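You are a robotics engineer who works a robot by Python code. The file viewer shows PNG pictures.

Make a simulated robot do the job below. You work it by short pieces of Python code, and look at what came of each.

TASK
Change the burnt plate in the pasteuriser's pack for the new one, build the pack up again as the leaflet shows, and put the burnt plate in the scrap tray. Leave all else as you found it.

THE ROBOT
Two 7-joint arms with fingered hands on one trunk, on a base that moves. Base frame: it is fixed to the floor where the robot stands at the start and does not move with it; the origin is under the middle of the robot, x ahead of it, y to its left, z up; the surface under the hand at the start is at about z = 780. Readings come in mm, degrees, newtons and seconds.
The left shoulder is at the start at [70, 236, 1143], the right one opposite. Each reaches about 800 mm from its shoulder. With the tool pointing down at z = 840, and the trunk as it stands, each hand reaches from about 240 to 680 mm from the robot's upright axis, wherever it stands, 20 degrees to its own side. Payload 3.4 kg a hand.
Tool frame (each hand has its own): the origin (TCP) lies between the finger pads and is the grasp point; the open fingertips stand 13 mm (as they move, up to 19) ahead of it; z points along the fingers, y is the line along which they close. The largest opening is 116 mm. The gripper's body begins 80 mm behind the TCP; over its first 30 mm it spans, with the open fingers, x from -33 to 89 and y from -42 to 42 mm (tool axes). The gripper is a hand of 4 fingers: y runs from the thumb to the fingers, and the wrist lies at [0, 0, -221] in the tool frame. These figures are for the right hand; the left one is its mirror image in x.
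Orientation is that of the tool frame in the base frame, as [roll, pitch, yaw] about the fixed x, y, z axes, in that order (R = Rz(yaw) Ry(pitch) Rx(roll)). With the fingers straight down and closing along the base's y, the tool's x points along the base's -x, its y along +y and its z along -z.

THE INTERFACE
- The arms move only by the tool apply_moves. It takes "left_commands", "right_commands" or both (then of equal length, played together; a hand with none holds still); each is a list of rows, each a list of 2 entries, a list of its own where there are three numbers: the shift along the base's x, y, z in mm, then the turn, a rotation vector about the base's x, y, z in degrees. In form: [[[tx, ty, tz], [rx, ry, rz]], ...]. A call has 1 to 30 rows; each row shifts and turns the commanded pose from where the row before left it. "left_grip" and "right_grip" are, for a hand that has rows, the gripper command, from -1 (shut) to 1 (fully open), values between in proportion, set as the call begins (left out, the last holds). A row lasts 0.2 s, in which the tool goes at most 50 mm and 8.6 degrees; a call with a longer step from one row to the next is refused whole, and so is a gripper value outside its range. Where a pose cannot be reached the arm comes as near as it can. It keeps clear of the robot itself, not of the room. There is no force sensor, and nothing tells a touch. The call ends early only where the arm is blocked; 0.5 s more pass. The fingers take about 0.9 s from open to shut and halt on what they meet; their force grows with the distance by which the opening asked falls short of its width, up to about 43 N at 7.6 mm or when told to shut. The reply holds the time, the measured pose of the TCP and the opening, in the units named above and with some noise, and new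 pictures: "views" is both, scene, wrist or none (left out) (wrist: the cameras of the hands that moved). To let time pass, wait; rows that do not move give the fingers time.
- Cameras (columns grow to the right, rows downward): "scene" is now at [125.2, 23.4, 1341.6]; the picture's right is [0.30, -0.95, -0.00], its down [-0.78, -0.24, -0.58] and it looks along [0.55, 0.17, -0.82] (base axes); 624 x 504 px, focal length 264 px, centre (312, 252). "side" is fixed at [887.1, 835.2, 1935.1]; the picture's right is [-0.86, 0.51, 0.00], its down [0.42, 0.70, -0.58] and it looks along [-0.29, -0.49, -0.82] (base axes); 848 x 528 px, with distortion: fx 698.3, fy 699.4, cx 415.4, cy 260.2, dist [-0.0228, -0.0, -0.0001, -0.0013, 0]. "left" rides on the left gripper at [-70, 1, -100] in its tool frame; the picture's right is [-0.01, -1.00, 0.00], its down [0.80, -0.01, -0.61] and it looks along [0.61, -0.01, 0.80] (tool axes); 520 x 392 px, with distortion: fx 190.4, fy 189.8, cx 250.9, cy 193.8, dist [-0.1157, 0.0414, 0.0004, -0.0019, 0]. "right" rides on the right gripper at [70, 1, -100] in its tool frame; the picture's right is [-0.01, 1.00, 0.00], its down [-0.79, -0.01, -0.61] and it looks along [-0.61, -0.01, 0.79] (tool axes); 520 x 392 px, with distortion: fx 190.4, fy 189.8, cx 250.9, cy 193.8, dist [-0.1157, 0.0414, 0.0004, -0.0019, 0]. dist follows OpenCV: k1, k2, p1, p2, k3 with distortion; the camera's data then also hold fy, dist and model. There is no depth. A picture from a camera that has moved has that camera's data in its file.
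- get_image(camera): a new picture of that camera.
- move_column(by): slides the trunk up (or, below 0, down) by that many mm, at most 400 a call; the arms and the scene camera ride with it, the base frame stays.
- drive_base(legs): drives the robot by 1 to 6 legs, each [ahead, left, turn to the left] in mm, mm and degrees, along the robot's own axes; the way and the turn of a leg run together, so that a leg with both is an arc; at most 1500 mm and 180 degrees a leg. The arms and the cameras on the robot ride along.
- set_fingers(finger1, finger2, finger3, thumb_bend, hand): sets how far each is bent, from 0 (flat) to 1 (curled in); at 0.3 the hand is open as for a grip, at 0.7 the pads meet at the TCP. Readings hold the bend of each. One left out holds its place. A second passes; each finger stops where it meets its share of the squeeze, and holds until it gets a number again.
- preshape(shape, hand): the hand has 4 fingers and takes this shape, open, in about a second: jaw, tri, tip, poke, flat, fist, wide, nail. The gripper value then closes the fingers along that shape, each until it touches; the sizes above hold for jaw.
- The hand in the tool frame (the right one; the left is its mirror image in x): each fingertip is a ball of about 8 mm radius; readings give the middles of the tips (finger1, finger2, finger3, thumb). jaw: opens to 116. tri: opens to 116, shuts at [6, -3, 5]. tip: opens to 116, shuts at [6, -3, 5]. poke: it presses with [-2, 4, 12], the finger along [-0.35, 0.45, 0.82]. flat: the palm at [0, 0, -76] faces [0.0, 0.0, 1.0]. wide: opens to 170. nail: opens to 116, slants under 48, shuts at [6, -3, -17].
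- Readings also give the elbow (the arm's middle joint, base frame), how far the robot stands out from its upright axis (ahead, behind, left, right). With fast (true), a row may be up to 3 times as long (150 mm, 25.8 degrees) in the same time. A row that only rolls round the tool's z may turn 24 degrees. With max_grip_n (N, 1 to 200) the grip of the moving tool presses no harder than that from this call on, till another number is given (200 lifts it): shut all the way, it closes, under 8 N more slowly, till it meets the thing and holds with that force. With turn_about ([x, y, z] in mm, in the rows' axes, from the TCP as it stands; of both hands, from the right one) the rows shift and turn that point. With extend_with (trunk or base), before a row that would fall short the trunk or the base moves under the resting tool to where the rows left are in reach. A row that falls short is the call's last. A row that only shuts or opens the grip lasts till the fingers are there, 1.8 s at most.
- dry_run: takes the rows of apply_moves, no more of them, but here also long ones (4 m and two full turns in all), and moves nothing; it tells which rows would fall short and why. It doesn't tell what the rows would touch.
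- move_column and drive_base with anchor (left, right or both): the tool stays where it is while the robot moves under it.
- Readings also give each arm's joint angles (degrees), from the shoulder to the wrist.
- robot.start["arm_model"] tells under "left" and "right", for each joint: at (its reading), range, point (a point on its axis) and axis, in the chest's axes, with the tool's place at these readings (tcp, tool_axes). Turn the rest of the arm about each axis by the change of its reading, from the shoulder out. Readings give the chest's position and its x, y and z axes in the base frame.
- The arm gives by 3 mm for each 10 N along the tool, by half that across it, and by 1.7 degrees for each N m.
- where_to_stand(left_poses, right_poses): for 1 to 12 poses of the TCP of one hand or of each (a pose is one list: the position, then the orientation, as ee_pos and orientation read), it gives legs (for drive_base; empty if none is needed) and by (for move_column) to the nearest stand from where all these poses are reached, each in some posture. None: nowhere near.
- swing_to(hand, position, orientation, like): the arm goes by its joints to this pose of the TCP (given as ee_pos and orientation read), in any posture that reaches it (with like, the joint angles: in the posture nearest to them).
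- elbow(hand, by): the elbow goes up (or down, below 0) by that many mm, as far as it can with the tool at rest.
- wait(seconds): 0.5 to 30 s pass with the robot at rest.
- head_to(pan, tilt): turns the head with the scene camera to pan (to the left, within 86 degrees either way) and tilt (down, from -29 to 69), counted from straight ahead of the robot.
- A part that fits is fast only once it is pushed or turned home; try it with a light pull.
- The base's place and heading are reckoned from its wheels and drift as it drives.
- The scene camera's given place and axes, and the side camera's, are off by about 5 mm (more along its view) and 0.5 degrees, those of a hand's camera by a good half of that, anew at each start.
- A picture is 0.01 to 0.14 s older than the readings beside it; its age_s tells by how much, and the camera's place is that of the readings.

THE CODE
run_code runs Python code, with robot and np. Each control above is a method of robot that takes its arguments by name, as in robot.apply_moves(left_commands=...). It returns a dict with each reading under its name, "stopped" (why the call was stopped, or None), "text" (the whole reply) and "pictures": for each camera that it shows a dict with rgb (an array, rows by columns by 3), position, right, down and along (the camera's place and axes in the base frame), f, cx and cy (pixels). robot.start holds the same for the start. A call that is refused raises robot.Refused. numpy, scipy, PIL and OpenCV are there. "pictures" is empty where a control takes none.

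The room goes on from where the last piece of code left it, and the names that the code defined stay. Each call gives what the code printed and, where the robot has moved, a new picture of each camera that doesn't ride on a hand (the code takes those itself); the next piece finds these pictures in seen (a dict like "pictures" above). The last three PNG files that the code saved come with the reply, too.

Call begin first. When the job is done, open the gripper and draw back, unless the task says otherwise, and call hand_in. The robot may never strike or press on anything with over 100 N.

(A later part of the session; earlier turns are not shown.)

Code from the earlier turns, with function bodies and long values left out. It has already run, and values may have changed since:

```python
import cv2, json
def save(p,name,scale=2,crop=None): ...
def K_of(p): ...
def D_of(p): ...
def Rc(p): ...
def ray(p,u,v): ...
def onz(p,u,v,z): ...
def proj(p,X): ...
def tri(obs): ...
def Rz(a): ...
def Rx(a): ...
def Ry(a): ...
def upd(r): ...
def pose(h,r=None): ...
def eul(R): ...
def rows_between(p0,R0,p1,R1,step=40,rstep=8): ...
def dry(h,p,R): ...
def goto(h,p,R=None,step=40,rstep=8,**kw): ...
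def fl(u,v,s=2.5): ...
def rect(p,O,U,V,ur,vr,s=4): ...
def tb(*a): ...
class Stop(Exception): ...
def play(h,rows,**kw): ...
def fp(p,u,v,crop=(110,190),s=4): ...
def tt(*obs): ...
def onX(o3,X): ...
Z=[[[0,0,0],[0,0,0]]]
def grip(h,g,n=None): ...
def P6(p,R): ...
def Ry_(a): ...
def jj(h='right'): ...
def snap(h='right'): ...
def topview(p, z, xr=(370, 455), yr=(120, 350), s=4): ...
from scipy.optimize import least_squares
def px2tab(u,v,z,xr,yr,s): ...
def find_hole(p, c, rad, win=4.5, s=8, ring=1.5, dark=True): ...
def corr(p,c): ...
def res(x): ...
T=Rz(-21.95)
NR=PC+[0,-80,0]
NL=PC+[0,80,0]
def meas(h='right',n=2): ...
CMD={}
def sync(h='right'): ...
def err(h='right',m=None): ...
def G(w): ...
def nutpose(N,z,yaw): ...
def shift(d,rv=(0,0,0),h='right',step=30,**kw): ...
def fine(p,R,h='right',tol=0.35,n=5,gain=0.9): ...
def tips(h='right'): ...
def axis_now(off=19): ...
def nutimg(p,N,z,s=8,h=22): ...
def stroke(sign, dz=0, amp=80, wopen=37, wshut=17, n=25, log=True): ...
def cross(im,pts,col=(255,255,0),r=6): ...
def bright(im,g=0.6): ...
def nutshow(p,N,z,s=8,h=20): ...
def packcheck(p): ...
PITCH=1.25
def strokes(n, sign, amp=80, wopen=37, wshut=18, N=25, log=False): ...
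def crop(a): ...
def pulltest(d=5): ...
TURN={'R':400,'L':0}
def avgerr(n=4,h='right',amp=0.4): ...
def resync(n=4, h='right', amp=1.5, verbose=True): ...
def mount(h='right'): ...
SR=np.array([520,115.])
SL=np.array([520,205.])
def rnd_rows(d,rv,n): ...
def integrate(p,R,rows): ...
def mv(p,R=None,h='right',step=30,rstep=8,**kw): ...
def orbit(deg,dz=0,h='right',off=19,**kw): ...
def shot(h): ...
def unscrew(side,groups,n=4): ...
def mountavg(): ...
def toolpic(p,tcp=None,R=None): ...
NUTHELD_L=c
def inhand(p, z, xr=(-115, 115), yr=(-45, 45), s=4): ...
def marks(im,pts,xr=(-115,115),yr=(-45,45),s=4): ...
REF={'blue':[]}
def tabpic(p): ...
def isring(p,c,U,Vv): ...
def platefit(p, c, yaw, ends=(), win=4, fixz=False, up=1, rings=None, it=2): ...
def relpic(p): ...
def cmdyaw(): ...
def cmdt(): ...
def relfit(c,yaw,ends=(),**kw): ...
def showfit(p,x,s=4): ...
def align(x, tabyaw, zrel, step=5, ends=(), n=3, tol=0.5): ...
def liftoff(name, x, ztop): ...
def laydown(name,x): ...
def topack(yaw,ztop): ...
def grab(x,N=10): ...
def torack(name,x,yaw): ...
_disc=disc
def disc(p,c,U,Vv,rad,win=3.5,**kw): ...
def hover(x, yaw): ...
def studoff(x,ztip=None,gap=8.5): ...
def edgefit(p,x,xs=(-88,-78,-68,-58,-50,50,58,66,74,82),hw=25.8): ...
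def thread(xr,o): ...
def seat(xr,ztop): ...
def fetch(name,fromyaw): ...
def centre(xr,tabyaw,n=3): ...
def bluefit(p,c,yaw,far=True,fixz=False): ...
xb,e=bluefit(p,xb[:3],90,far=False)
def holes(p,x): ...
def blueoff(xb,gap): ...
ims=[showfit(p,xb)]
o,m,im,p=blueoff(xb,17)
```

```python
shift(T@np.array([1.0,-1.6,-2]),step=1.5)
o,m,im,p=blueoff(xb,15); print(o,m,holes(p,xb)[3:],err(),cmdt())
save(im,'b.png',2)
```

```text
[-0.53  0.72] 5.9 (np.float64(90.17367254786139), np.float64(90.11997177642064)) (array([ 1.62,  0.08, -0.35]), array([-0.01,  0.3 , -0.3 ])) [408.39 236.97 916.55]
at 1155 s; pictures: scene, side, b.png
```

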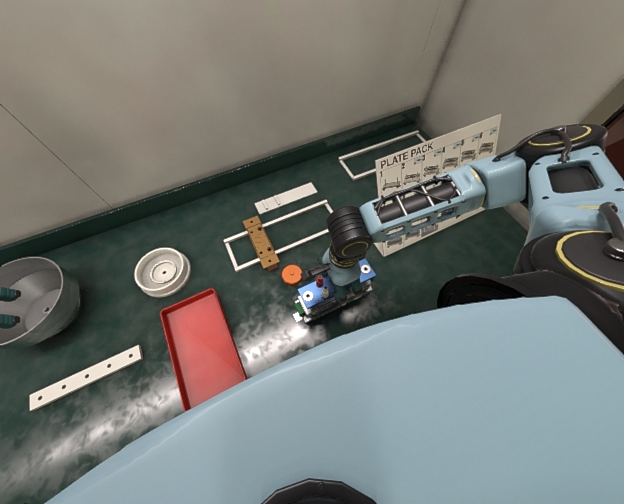

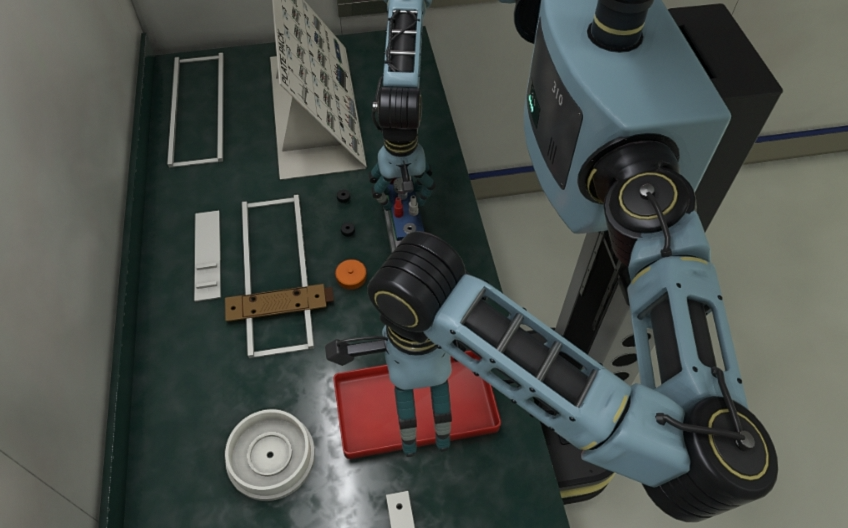

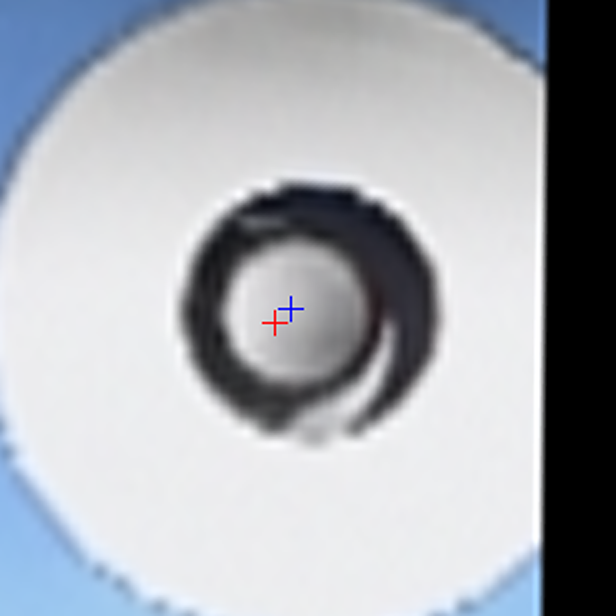

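```python
shift(T@np.array([-0.4,0.8,0]))
ims=[]
for dz in (-5,-4,-5,-5):
    shift([0,0,dz],step=1); e=err(); p=shot('right'); print(cmdt(),e,bluefit(p,xb[:3],xb[3],far=False)); ims.append(showfit(p,xb))
    if e[0][2]>2.2: print('RESISTANCE'); break
save(np.vstack([i[60:-60] for i in ims]),'a.png',1)
```

```text
[407.96 237.76 911.55] (array([-0.9 ,  0.46, -0.05]), array([-0.01,  0.3 , -0.3 ])) (array([ 0.09,  0.23, -1.97, 90.17]), np.float64(1.16))
[407.96 237.76 907.55] (array([-0.42, -0.21, -0.35]), array([-0.01,  0.3 , -0.3 ])) (array([ 0.17,  0.3 , -1.9 , 90.17]), np.float64(1.06))
[407.96 237.76 902.55] (array([ 0.37,  1.84, -0.05]), array([-0.01,  0.3 , -0.3 ])) (array([ 0.1 ,  0.32, -1.81, 90.17]), np.float64(1.16))
[407.96 237.76 897.55] (array([0.09, 1.73, 0.25]), array([-0.11,  0.3 , -0.3 ])) (array([-0.12,  0.38, -1.67, 89.79]), np.float64(2.47))
at 1160 s; pictures: scene, side, a.png
```

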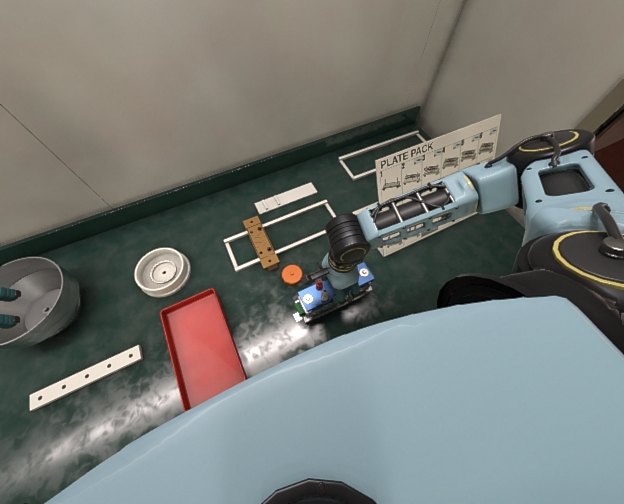

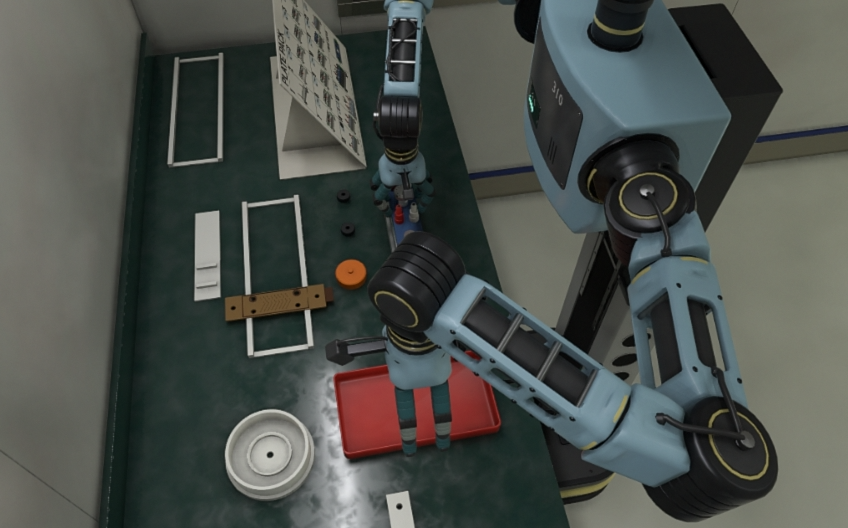

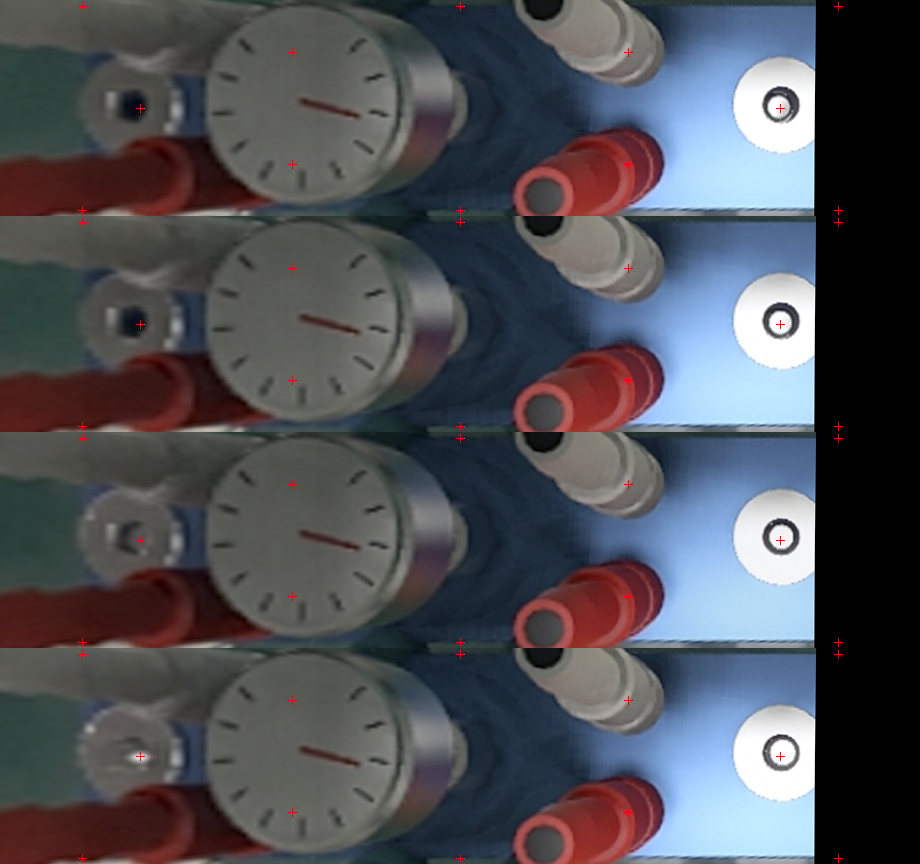

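```python
for z in (888,881,878,875.5):
    shift([0,0,z-cmdt()[2]],step=1.5); e=err()[0]; print(z,e)
    if e[2]>3.5: break
shift([0,0,1.5]); grip('right',G(66)); shift([0,0,30],step=6); shift([0,0,955-cmdt()[2]],step=15)
resync()
W=[shot('right')]
mv(tb(430,240,955),Ry_(0),right_grip=1); upd(robot.wait(seconds=0.5)); W.append(shot('right'))
for p in W: print(packcheck(p).ravel())
save(np.vstack([topview(p,878.5,(370,446),(120,360),4) for p in W]),'a.png',1)
```

```text
888 [0.3  0.95 1.05]
881 [-0.16  1.3  -0.65]
878 [-1.69  1.87  1.55]
875.5 [-1.67  2.09  3.65]
resync [-0.43  1.03 -0.08] [-0.03  0.28 -0.3 ] sd [0.39 0.52 0.13]
[ 0.35 -0.27  0.35 -0.28  0.35 -0.02  0.35 -0.15]
[-0.15 -0.52 -0.02 -1.15 -0.02 -0.52 -0.15 -1.03]
at 1175 s; pictures: scene, side, a.png
```

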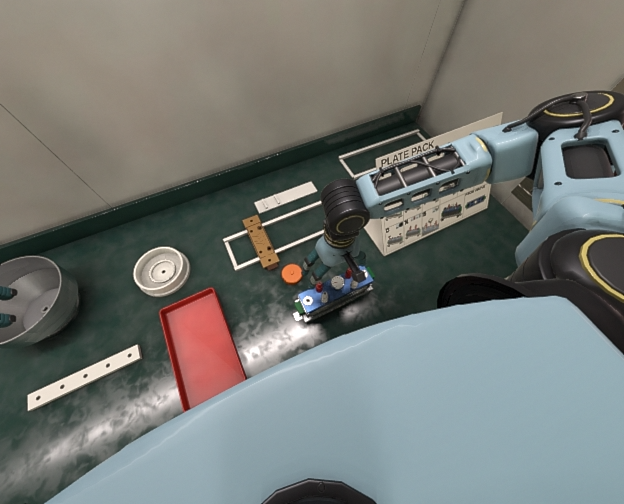

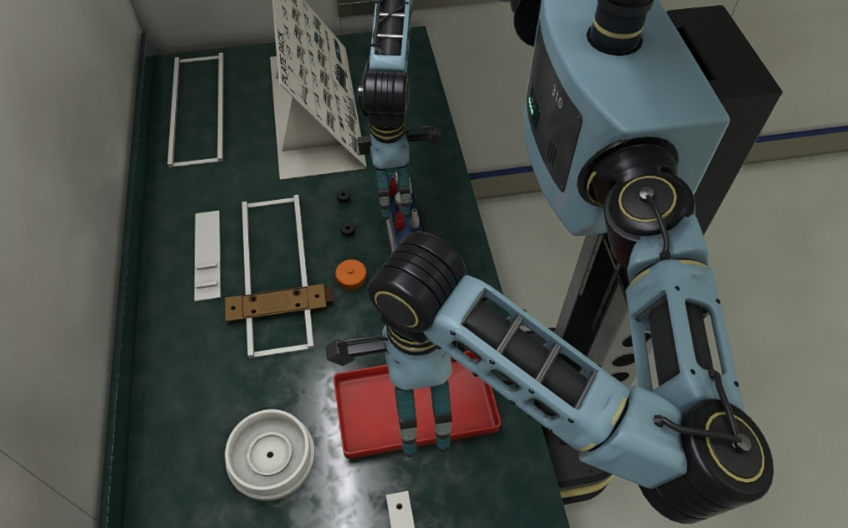

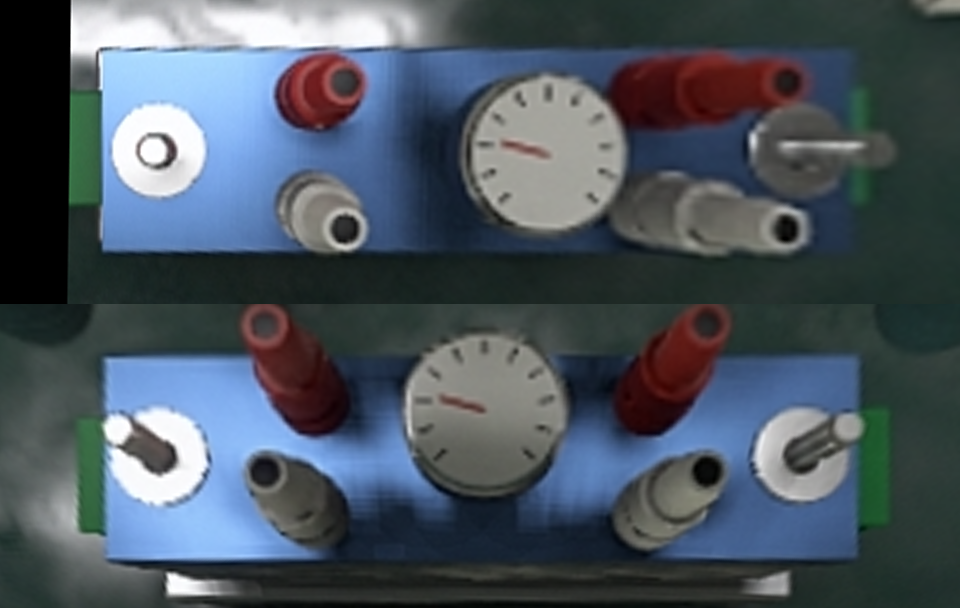

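```python
EX,EY=np.array([1.,0,0]),np.array([0,1.,0])
def nozz(p,side,guess):
    # guess: stud's xy and hand height; returns the stud tip's place reckoned from the two near nozzles, relative to the TCP
    q=relpic(p); sg=1 if side=='L' else -1; x=np.array(guess,float)
    Q=np.array([(14,-38*sg,19),(-14,-38*sg,19)],float)
    for k in range(2):
        uv=np.array([proj(q,_disc(q,x+P,EX,EY,2.9,4 if k==0 else 2,ring=1.0,ch=0)[0])[0] for P in Q]); z0=guess[2]
        so=least_squares(lambda y: np.r_[(proj(q,y+Q)-uv).ravel(),(y[2]-z0)*0.5],x); x=so.x
    return x,np.abs(so.fun).max().round(2)
def studtip(p,c): return _disc(relpic(p),np.array(c,float),EX,EY,3.0,3,ring=1.0,dark=False,ch=0)
def nuthole(p,c,win=3): return _disc(relpic(p),np.array(c,float),EX,EY,4.4,win,ring=1.5,ch=0)
def relshow(p,c,pts=(),h=20,s=8,circ=None):
    im=bright(rect(relpic(p),np.array(c,float),-EY,EX,(-h,h),(-h,h),s)); im=cross(im,[(h*s,h*s)])
    if circ: cv2.circle(im,(h*s,h*s),int(circ*s),(255,255,0),1)
    return im
DS={}
def studcal(side):
    N,yaw,sg={'L':(NL,90,1),'R':(NR,-90,-1)}[side]
    mv(*nutpose(N,960,yaw),right_grip=G(40)); resync(); ds=[];ims=[]
    for z in (924,920,916):
        mv(*nutpose(N,z,yaw),step=8); p=shot('right'); g=[0,-19*sg,901.3-z]
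        s,e=nozz(p,side,g); t,m=studtip(p,s); ds.append(t-s); print(side,z,s,e,t-s,round(m,1)); ims.append(relshow(p,t,circ=3))
    DS[side]=np.median(ds,0); shift([0,0,960-z],step=15); return np.hstack(ims)
im=studcal('L')
mv(*nutpose(SL,960,90)); mv(*nutpose(SL,825,90),step=20); resync()
p=shot('right'); c,m=nuthole(p,[0,-19,797.5-825]); print(c,m)
shift(T@np.r_[c[0],c[1]+19,797.7-825],step=5)
p=shot('right'); c,m=nuthole(p,[0,-19,0]); print(c,m,err())
save(np.hstack([im,relshow(p,c,circ=13.3)]),'a.png',1)
```

```text
resync [ 0.9   0.36 -0.1 ] [-0.38  0.06  0.2 ] sd [0.35 0.37 0.55]
L 924 [ -2.3  -19.89 -22.7 ] 0.0 [ 0.62 -0.12  0.  ] 4.5
L 920 [ -2.62 -20.28 -18.62] 0.15 [0.5 0.  0. ] 5.0
L 916 [ -2.3  -20.64 -14.7 ] 0.15 [0.62 0.   0.  ] 5.8
resync [ 0.04 -0.44 -0.65] [0.25 0.05 0.  ] sd [0.72 0.35 0.86]
[ -0.03 -18.85 -27.5 ] 2.7395551204681396
[ -0.53 -19.23   0.  ] 4.0115532875061035 (array([-0.03,  1.15,  0.77]), array([-0.  ,  0.02,  0.  ]))
at 1191 s; pictures: scene, side, a.png
```

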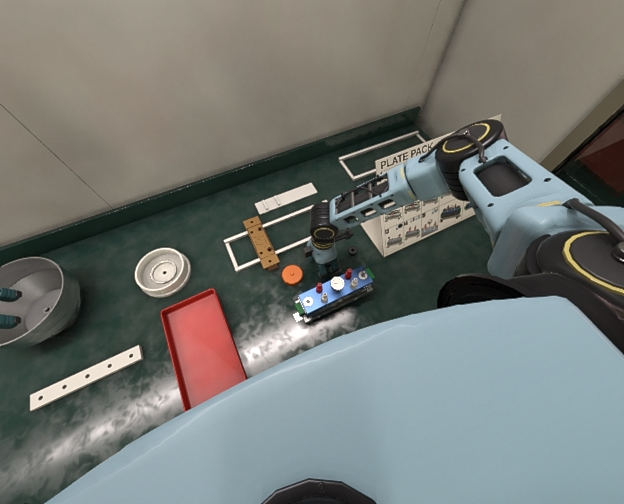

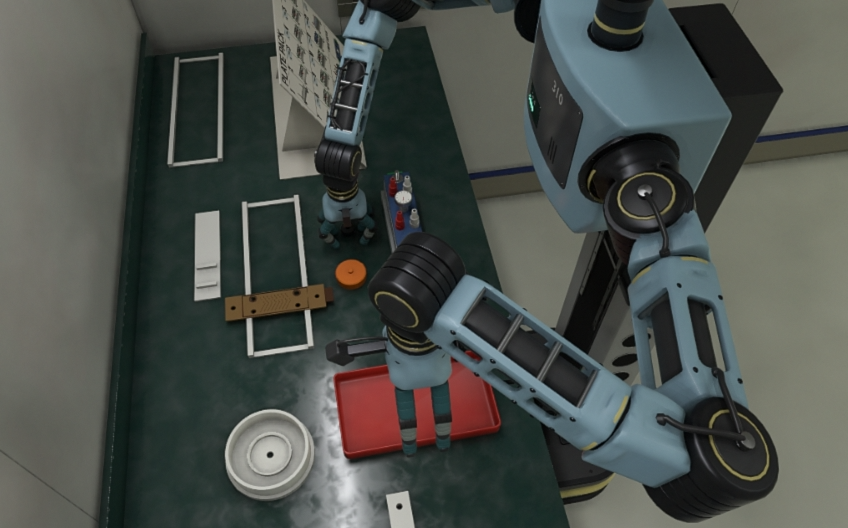

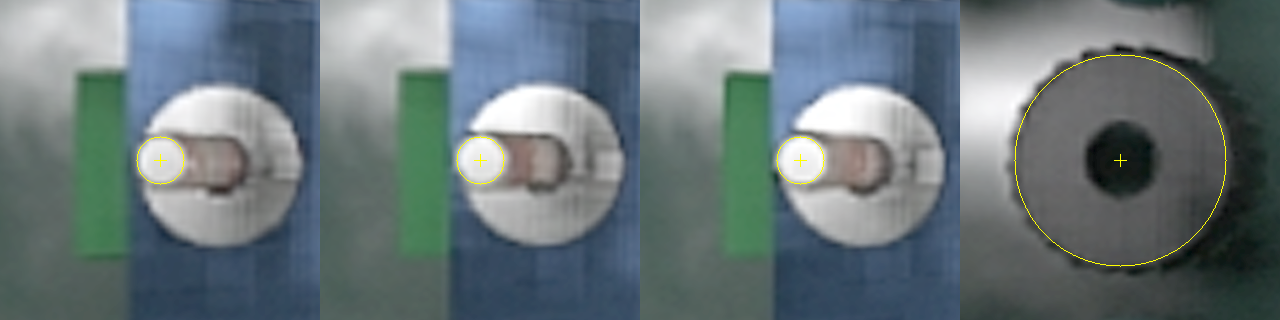

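```python
def nutover(side):
    N,yaw,sg={'L':(NL,90,1),'R':(NR,-90,-1)}[side]
    grip('right',G(18),15); play('right',Z*2)
    p0=shot('right'); c0,m=nuthole(p0,[0,-19*sg,-0.3]); print('pinched',c0,m)
    shift([0,0,20],step=4); shift([0,0,950-cmdt()[2]],step=20); mv(*nutpose(N,950,yaw),step=15); resync(); mv(*nutpose(N,921.8,yaw),step=6)
    for k in range(4):
        p=shot('right'); c,m=nuthole(p,c0); s,e=nozz(p,side,[-1,-19*sg,901.3-cmdt()[2]]); s=s+DS[side]; o=(s-c)[:2]; print(' nut',c,'stud',s,e,'off',o)
        if np.linalg.norm(o)<0.55 or k==3: break
        if np.linalg.norm(o)>4: raise Stop('far')
        shift(T@np.r_[o*0.75,0])
    return c,np.hstack([relshow(p0,c0,circ=13.3),relshow(p,c,circ=13.3)])
def nutdown(c):
    ims=[]
    for dz in (-5,-4,-5):
        shift([0,0,dz],step=1); e=err()[0]; p=shot('right'); c1,m=nuthole(p,c); print(' down',cmdt()[2].round(1),e,c1); ims.append(relshow(p,c,circ=13.3))
        if e[2]>2.2 or np.linalg.norm(c1-c)>1.8: print('RESISTANCE'); break
    return np.hstack(ims)
c,im=nutover('L'); save(im,'a.png',1)
save(nutdown(c),'b.png',1)
```

```text
pinched [  0.22 -18.6   -0.3 ] 3.4366114139556885
resync [-1.03  0.48  0.7 ] [0.19 0.12 0.05] sd [0.78 0.51 0.38]
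 nut [  1.2  -18.45  -0.3 ] stud [ -2.17 -21.33 -20.52] 0.0 off [-3.37 -2.88]
Traceback (most recent call last):
  File "code72", line 19, in <module>
    c,im=nutover('L'); save(im,'a.png',1)
         ~~~~~~~^^^^^
  File "code72", line 10, in nutover
    if np.linalg.norm(o)>4: raise Stop('far')
                            ^^^^^^^^^^^^^^^^^
Stop: far
at 1203 s; pictures: scene, side
```

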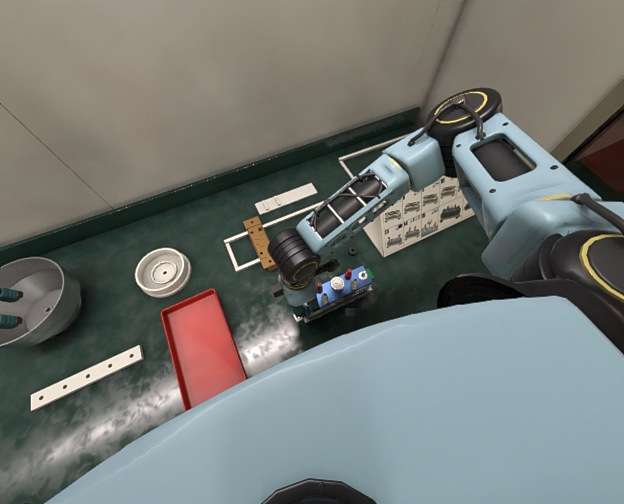

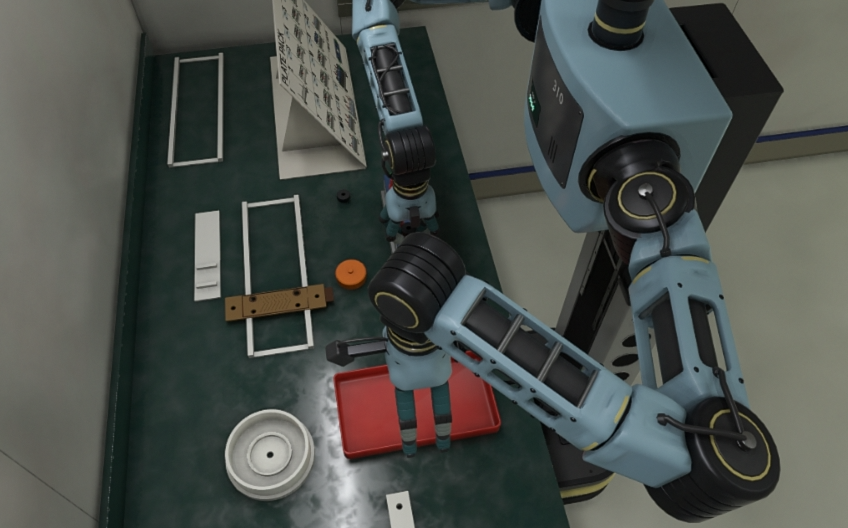

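```python
def nutalign(side,c0,n=4):
    sg=1 if side=='L' else -1
    for k in range(n):
        p=shot('right'); c,m=nuthole(p,c0); s,e=nozz(p,side,[0,-19*sg,901.3-cmdt()[2]]); s=s+DS[side]; o=(s-c)[:2]; print(' nut',c,'stud',s,e,'off',o)
        if np.linalg.norm(o)<0.55 or k==n-1: break
        if np.linalg.norm(o)>6: raise Stop('far')
        shift(T@np.r_[o*0.8,0])
    return c,p
c,p=nutalign('L',[1.2,-18.45,-0.3])
save(np.hstack([relshow(p,c,circ=13.3,h=25),relshow(NUTHELD_L,[0,-19,-0.3],circ=13.3,h=25)]),'a.png',1)
save(bright(p['rgb'][::-1,::-1][185:380,190:355]),'b.png',4)
```

```text
nut [  1.17 -18.42  -0.3 ] stud [ -2.18 -21.32 -20.52] 0.0 off [-3.35 -2.9 ]
 nut [  1.42 -18.42  -0.3 ] stud [  0.02 -19.49 -20.7 ] 0.15 off [-1.4  -1.06]
 nut [  1.55 -18.42  -0.3 ] stud [  1.33 -17.89 -20.52] 0.0 off [-0.22  0.54]
 nut [  1.67 -18.42  -0.3 ] stud [  1.51 -17.67 -20.34] 0.09 off [-0.17  0.76]
at 1204 s; pictures: scene, side, a.png, b.png
```

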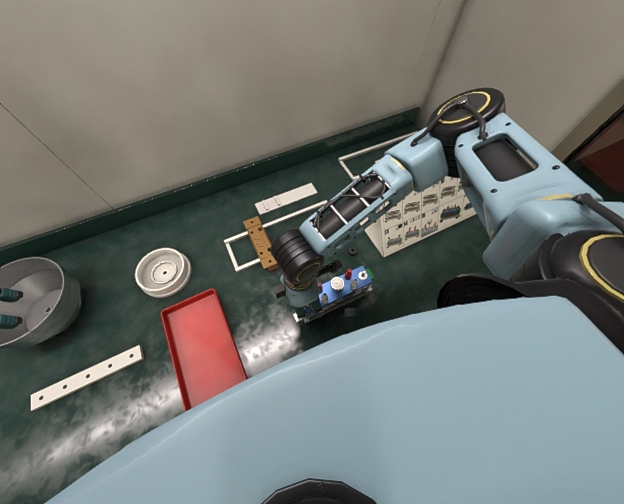

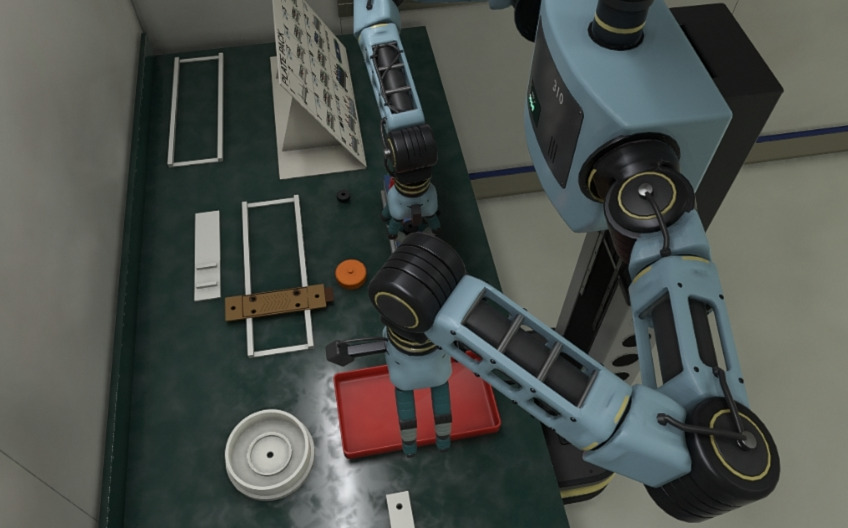

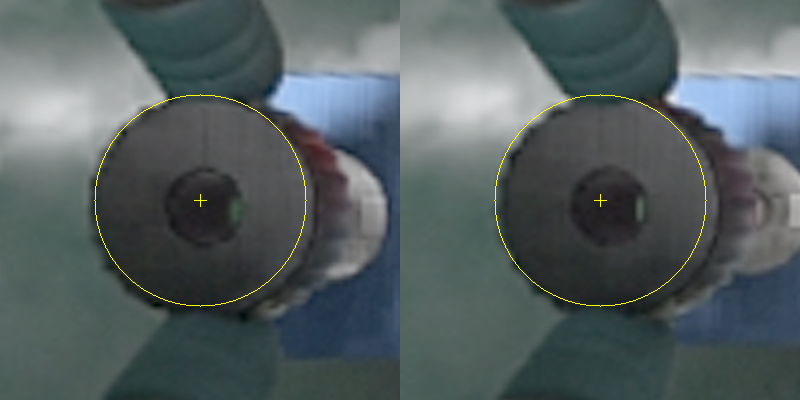

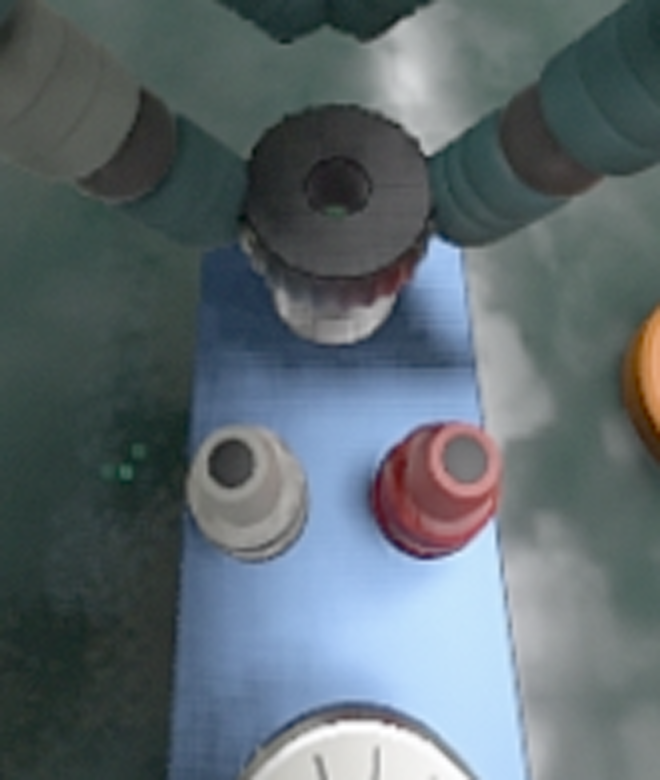

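```python
def nuthole(p,c,win=3):
    c=np.array(c,float); s=8; h=win+8
    im=np.log(rect(relpic(p),c,EX,EY,(-h,h),(-h,h),s).astype('f4').mean(2)+5); im=cv2.GaussianBlur(im,(0,0),1.5)
    gx=cv2.Sobel(im,cv2.CV_32F,1,0); gy=cv2.Sobel(im,cv2.CV_32F,0,1); mg=np.hypot(gx,gy); w=1/(mg+0.08); gx*=w; gy*=w
    n=int(6*s); yy,xx=np.mgrid[-n:n+1,-n:n+1]/s; rr=np.hypot(xx,yy)+1e-6; k=np.exp(-((rr-4.75)/0.3)**2); k/=k.sum()
    m=cv2.matchTemplate(gx,(k*xx/rr).astype('f4'),cv2.TM_CCORR)+cv2.matchTemplate(gy,(k*yy/rr).astype('f4'),cv2.TM_CCORR)
    _,mx,_,loc=cv2.minMaxLoc(m); return c+EX*((loc[0]+n)/s-h)+EY*(h-(loc[1]+n)/s),round(mx,2)
c,p=nutalign('L',[0.8,-19,-0.3])
im=relshow(p,c,circ=13.5)
save(np.hstack([im,nutdown(c)]),'b.png',1)
```

```text
nut [  0.8 -19.   -0.3] stud [  1.51 -17.67 -20.34] 0.09 off [0.71 1.33]
 nut [  0.8  -18.88  -0.3 ] stud [  1.39 -18.78 -20.45] 0.04 off [0.59 0.1 ]
 nut [  0.8 -19.   -0.3] stud [  0.95 -19.01 -20.52] 0.0 off [ 0.15 -0.01]
 down 916.8 [ 0.95 -1.07  1.37] [  0.68 -18.88  -0.3 ]
 down 912.8 [0.4  0.   0.47] [  0.68 -18.75  -0.3 ]
 down 907.8 [-0.66  0.76  1.57] [  1.68 -18.75  -0.3 ]
at 1209 s; pictures: scene, side, b.png
```

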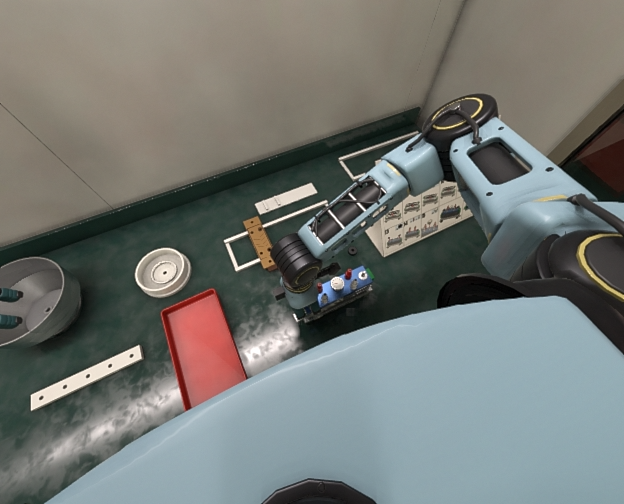

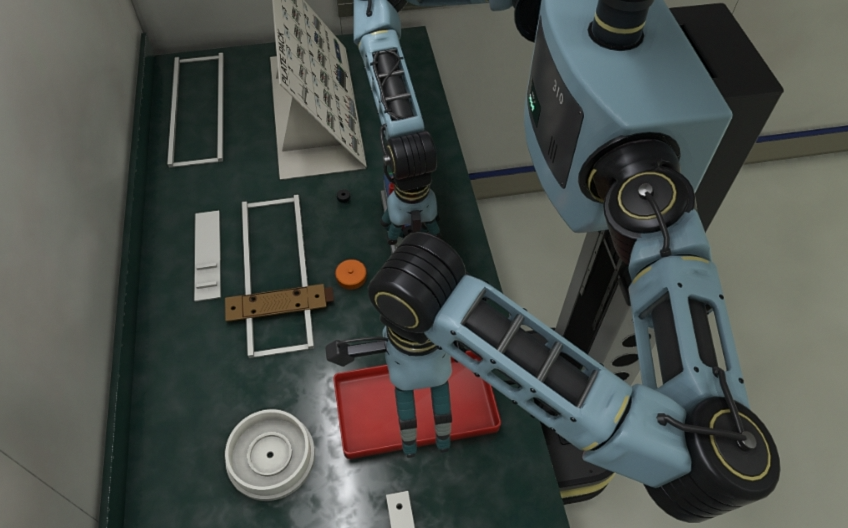

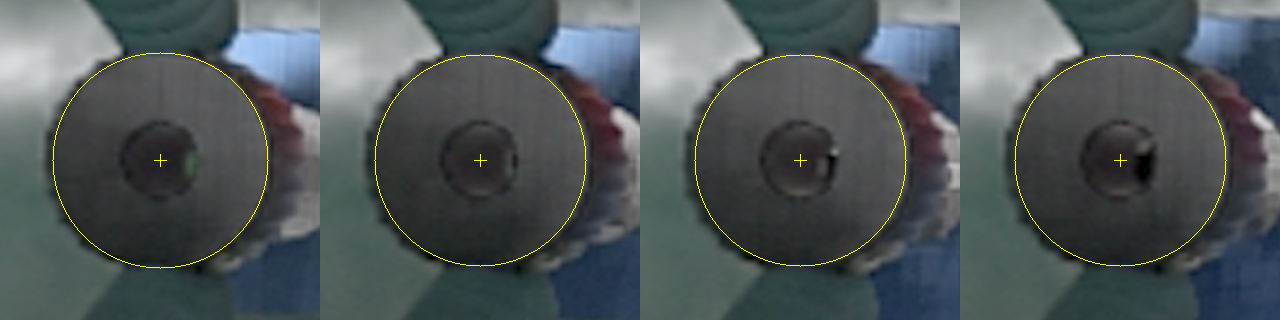

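```python
def recentre(side,z):
    sg=1 if side=='L' else -1
    resync(verbose=False); shift([0,0,z-cmdt()[2]])
    for k in range(3):
        p=shot('right'); s,e=nozz(p,side,[0,-19*sg,901.3-cmdt()[2]]); s=s+DS[side]; o=s[:2]-[0,-19*sg]
        if np.linalg.norm(o)<0.8 or k==2: break
        if np.linalg.norm(o)>5 or e>1: raise Stop('recentre %s %s'%(o,e))
        shift(T@np.r_[o*0.8,0])
    print(' recentred',o,cmdt()); return p
def screw(n,press=0,amp=80,N=25,wshut=18,log=False,pics=None):
    dz=-PITCH*amp/360; orbit(amp/2)
    for k in range(n):
        grip('right',G(wshut),N); play('right',Z)
        if press: shift([0,0,-press])
        if pics is not None: pics.append(shot('right'))
        r=orbit(-amp,dz); f=np.array(r['right_fingertips'])
        if pics is not None: pics.append(shot('right'))
        if log: print('  gap %.1f'%(f[0,1]-f[3,1]-16),f[[0,3]].ravel(),'err',*err())
        grip('right',G(37))
        orbit(amp if k<n-1 else amp/2,press)
def nutstart(side):
    for z in (903,900.5,899):
        shift([0,0,z-cmdt()[2]],step=1); print(z,err()[0])
    a=shot('right'); orbit(-40,-0.1); grip('right',G(37)); orbit(40,1.5)
    b=recentre(side,900.8); screw(4,press=1.5,log=True); TURN[side]=360
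    c,d,e=pulltest()
    save(np.hstack([crop(x) for x in (a,b,c,d)]),'a.png',3)
nutstart('L')
```

```text
903 [ 0.2   0.78 -0.33]
900.5 [ 1.95 -0.89  0.67]
899 [0.73 1.86 1.27]
 recentred [0.51 0.15] [405.51 338.84 900.82]
  gap 23.3 [ 19.6  20.1   4.4  18.1 -19.2   4.9] err [1.21 0.7  0.87] [ 0.22 -0.05  0.2 ]
  gap 23.4 [ 19.   19.3   4.2  18.1 -20.1   4.3] err [-0.16 -0.65  0.07] [ 0.36 -0.04  0.1 ]
  gap 21.4 [ 18.6  18.9   3.5  18.3 -18.5   4.2] err [1.67 0.25 0.87] [ 0.09 -0.2   0.6 ]
  gap 24.1 [ 19.2  20.    4.1  17.7 -20.1   4.8] err [ 1.73 -0.63  0.97] [-0.04 -0.36  0.4 ]
pull err [-0.33  0.35 -3.53]
at 1261 s; pictures: scene, side, a.png
```

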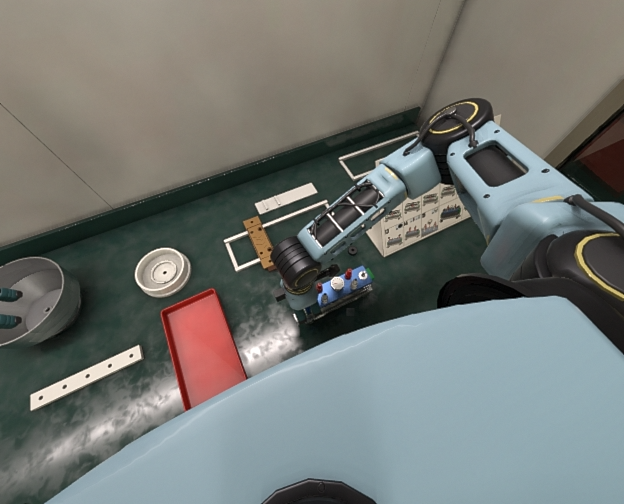

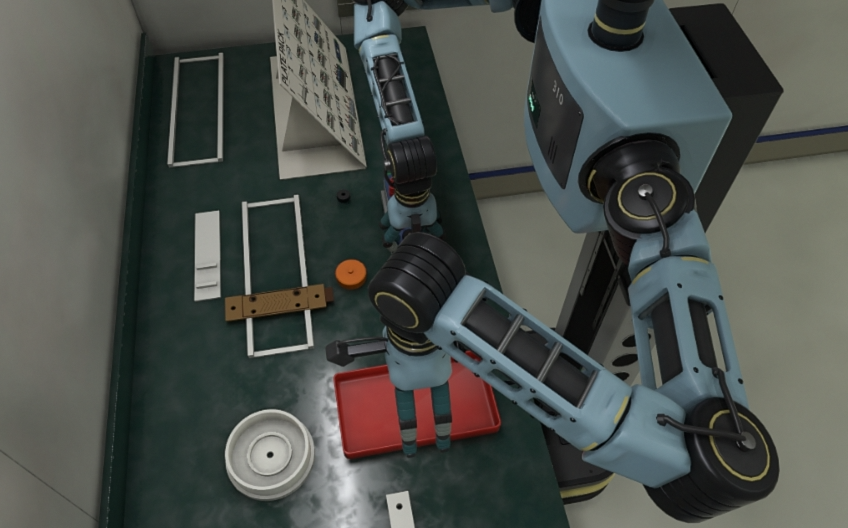

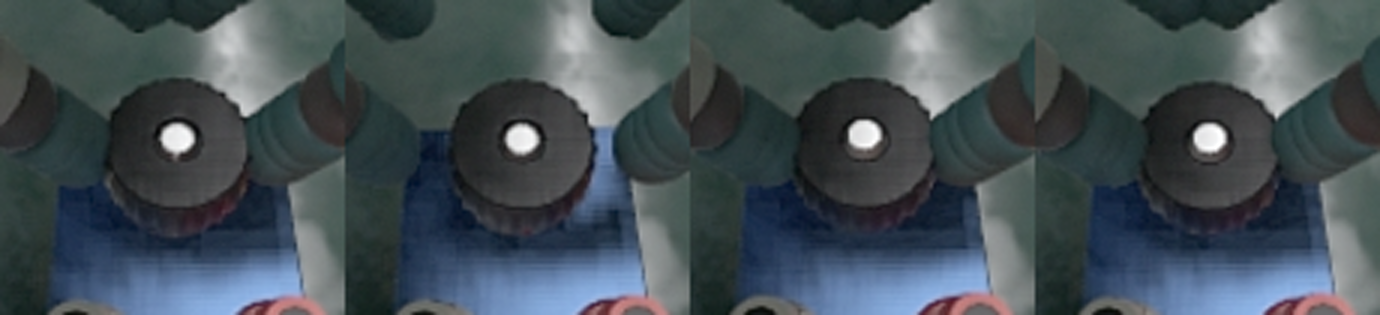

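```python
ims=[]
for n in (5,5):
    p=recentre('L',900.8-TURN['L']/360*PITCH); ims.append(crop(p)); screw(n,log=True); TURN['L']+=80*n
p=recentre('L',900.8-TURN['L']/360*PITCH); ims.append(crop(p)); print(TURN)
save(np.hstack(ims),'a.png',3)
```

```text
recentred [0.51 0.4 ] [406.15 338.07 899.57]
  gap 21.9 [ 18.6  18.8   4.5  17.7 -19.1   4. ] err [ 0.13  0.21 -0.38] [ 0.31 -0.26 -0.2 ]
  gap 23.1 [ 19.3  18.    4.4  17.7 -21.1   3.9] err [-0.63  1.15  0.52] [ 0.22 -0.05 -0.1 ]
  gap 22.7 [ 19.   18.2   3.9  18.9 -20.5   3.3] err [0.52 1.36 1.22] [ 0.45 -0.24 -0.1 ]
  gap 23.9 [ 19.7  19.3   4.2  17.8 -20.6   3.4] err [ 0.53 -0.41  0.92] [ 0.19  0.23 -0.3 ]
  gap 25.1 [ 19.4  20.7   5.4  18.  -20.4   5.5] err [ 1.48 -1.04  1.52] [ 0.22 -0.05 -0.2 ]
 recentred [0.75 0.14] [405.47 338.34 898.2 ]
  gap 24.7 [ 18.9  19.2   5.2  18.1 -21.5   4.7] err [ 0.53 -0.7  -0.1 ] [ 0.34 -0.02 -0.1 ]
  gap 21.7 [ 19.4  17.5   3.3  18.8 -20.2   3.6] err [-0.45 -0.82 -0.4 ] [ 0.2  -0.04  0.1 ]
  gap 22.9 [ 18.7  19.    4.7  18.3 -19.9   4.5] err [ 1.59  0.38 -0.3 ] [ 0.38 -0.45  0.1 ]
  gap 23.8 [ 19.1  19.8   3.8  20.1 -20.    3.2] err [ 1.02  0.32 -0.6 ] [ 0.13 -0.11 -0.  ]
  gap 22.9 [ 18.4  18.5   4.6  18.3 -20.4   4.5] err [ 0.22  0.82 -0.  ] [ 0.15 -0.25  0.2 ]
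 recentred [0.52 0.33] [405.68 339.42 896.8 ]
{'R': 2320, 'L': 1160}
at 1352 s; pictures: scene, side, a.png
```

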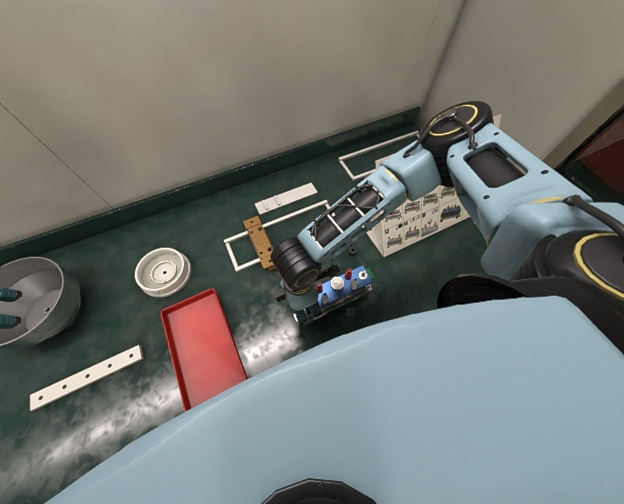

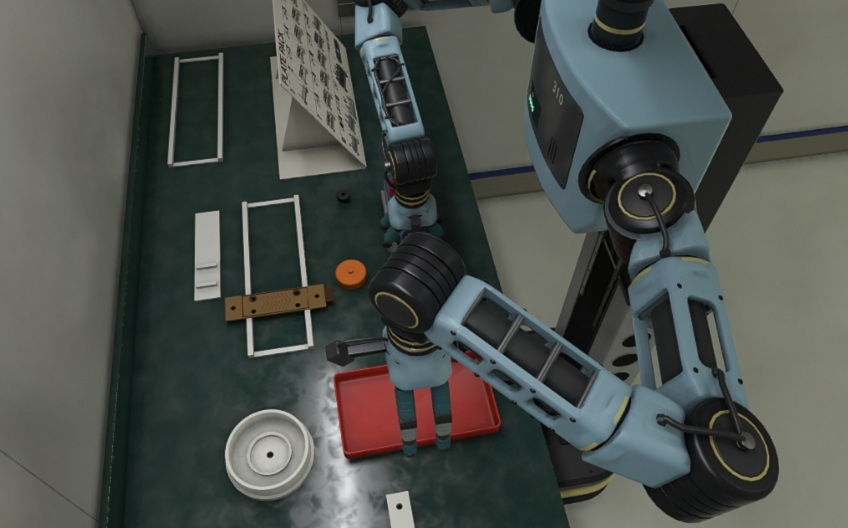

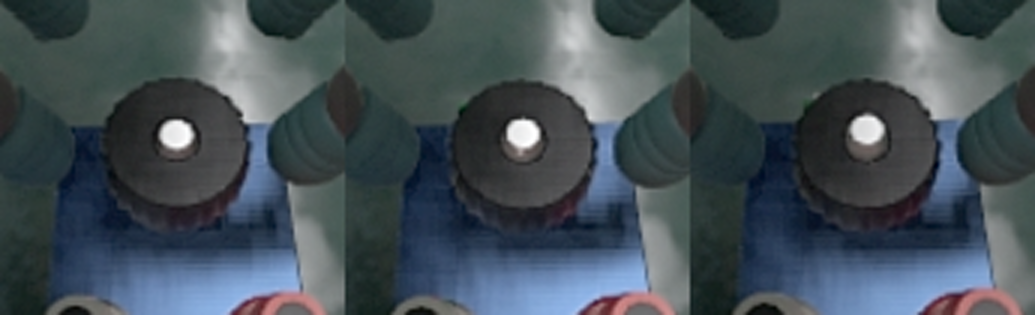

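```python
grip('right',G(40)); shift([0,0,960-cmdt()[2]],step=12); mv(tb(430,240,960),Ry_(0))
im=studcal('R')
mv(*nutpose(SR,960,-90)); mv(*nutpose(SR,825,-90),step=20); resync()
p=shot('right'); c,m=nuthole(p,[0,19,797.5-825]); print(c,m)
shift(T@np.r_[c[0],c[1]-19,797.5-825],step=5)
for k in range(3):
    p=shot('right'); c,m=nuthole(p,[0,19,0]); print(c,m,err())
    if np.linalg.norm(c[:2]-[0,19])<0.8: break
    shift(T@np.r_[c[0],c[1]-19,0]*0.8)
save(np.hstack([im,relshow(p,c,circ=13.3)]),'a.png',1)
```

```text
resync [-0.54 -1.27  0.95] [-0.45  0.28  0.2 ] sd [0.66 0.57 0.56]
R 924 [ -0.71  17.43 -22.29] 0.21 [-1.5   0.38  0.  ] 1.1
R 920 [ -1.36  17.53 -18.78] 0.14 [-1.38  0.5   0.  ] 1.4
R 916 [ -0.35  17.57 -14.62] 0.15 [-1.25  0.75  0.  ] 1.2
resync [ 0.57 -0.55 -0.53] [ 0.17 -0.14  0.  ] sd [0.42 0.94 0.4 ]
[  0.    17.25 -27.5 ] 0.89
[-1.62 18.75  0.  ] 0.89 (array([0.77, 0.23, 0.48]), array([0.05, 0.  , 0.  ]))
[-0.38 18.    0.  ] 0.9 (array([ 1.38,  0.05, -1.12]), array([0.05, 0.  , 0.  ]))
[ 0.25 18.12  0.  ] 0.91 (array([ 1.29,  0.55, -0.72]), array([0.05, 0.  , 0.  ]))
at 1376 s; pictures: scene, side, a.png
```

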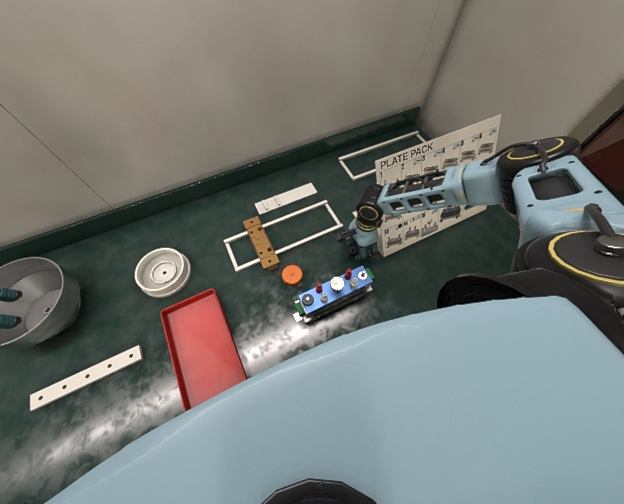

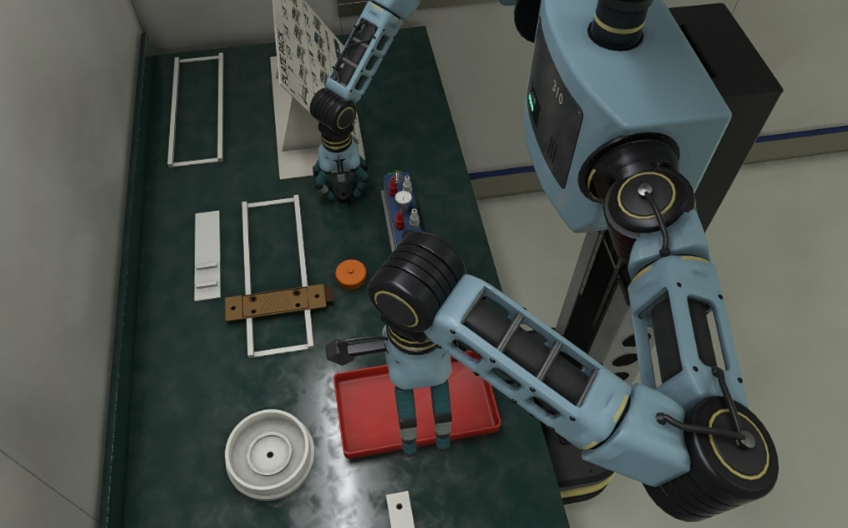

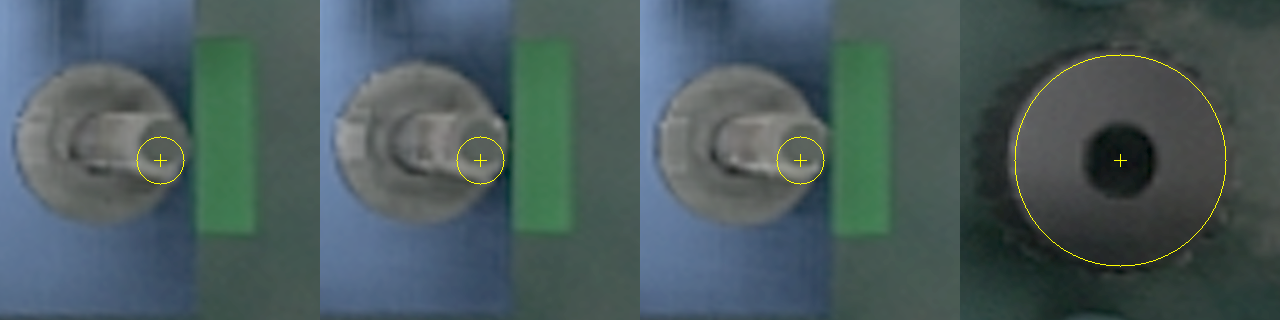

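```python
DS['R']=np.array([0.6,0.45,0])
shift(T@np.array([0,-0.8,0.3]))
grip('right',G(18),15); play('right',Z*2)
p0=shot('right'); c0,m=nuthole(p0,[0,19,-0.3]); print('pinched',c0,m)
shift([0,0,20],step=4); shift([0,0,950-cmdt()[2]],step=20); mv(*nutpose(NR,950,-90),step=15); resync(); mv(*nutpose(NR,921.8,-90),step=6)
c,p=nutalign('R',c0,n=5)
save(np.hstack([relshow(p0,c0,circ=13.3),relshow(p,c,circ=13.3)]),'a.png',1)
save(bright(p['rgb'][::-1,::-1][185:380,190:355]),'b.png',3)
```

```text
pinched [ 1.38 21.   -0.3 ] 0.9
resync [ 0.64  0.61 -0.45] [ 0.11 -0.06 -0.02] sd [0.6  0.13 0.19]
 nut [ 1.25 21.75 -0.3 ] stud [  1.24  18.24 -20.55] 0.14 off [-0.01 -3.51]
 nut [ 1.12 21.62 -0.3 ] stud [  1.73  20.45 -20.8 ] 0.16 off [ 0.61 -1.17]
 nut [ 1.12 21.62 -0.3 ] stud [  1.17  22.07 -20.89] 0.21 off [0.05 0.44]
at 1391 s; pictures: scene, side, a.png, b.png
```

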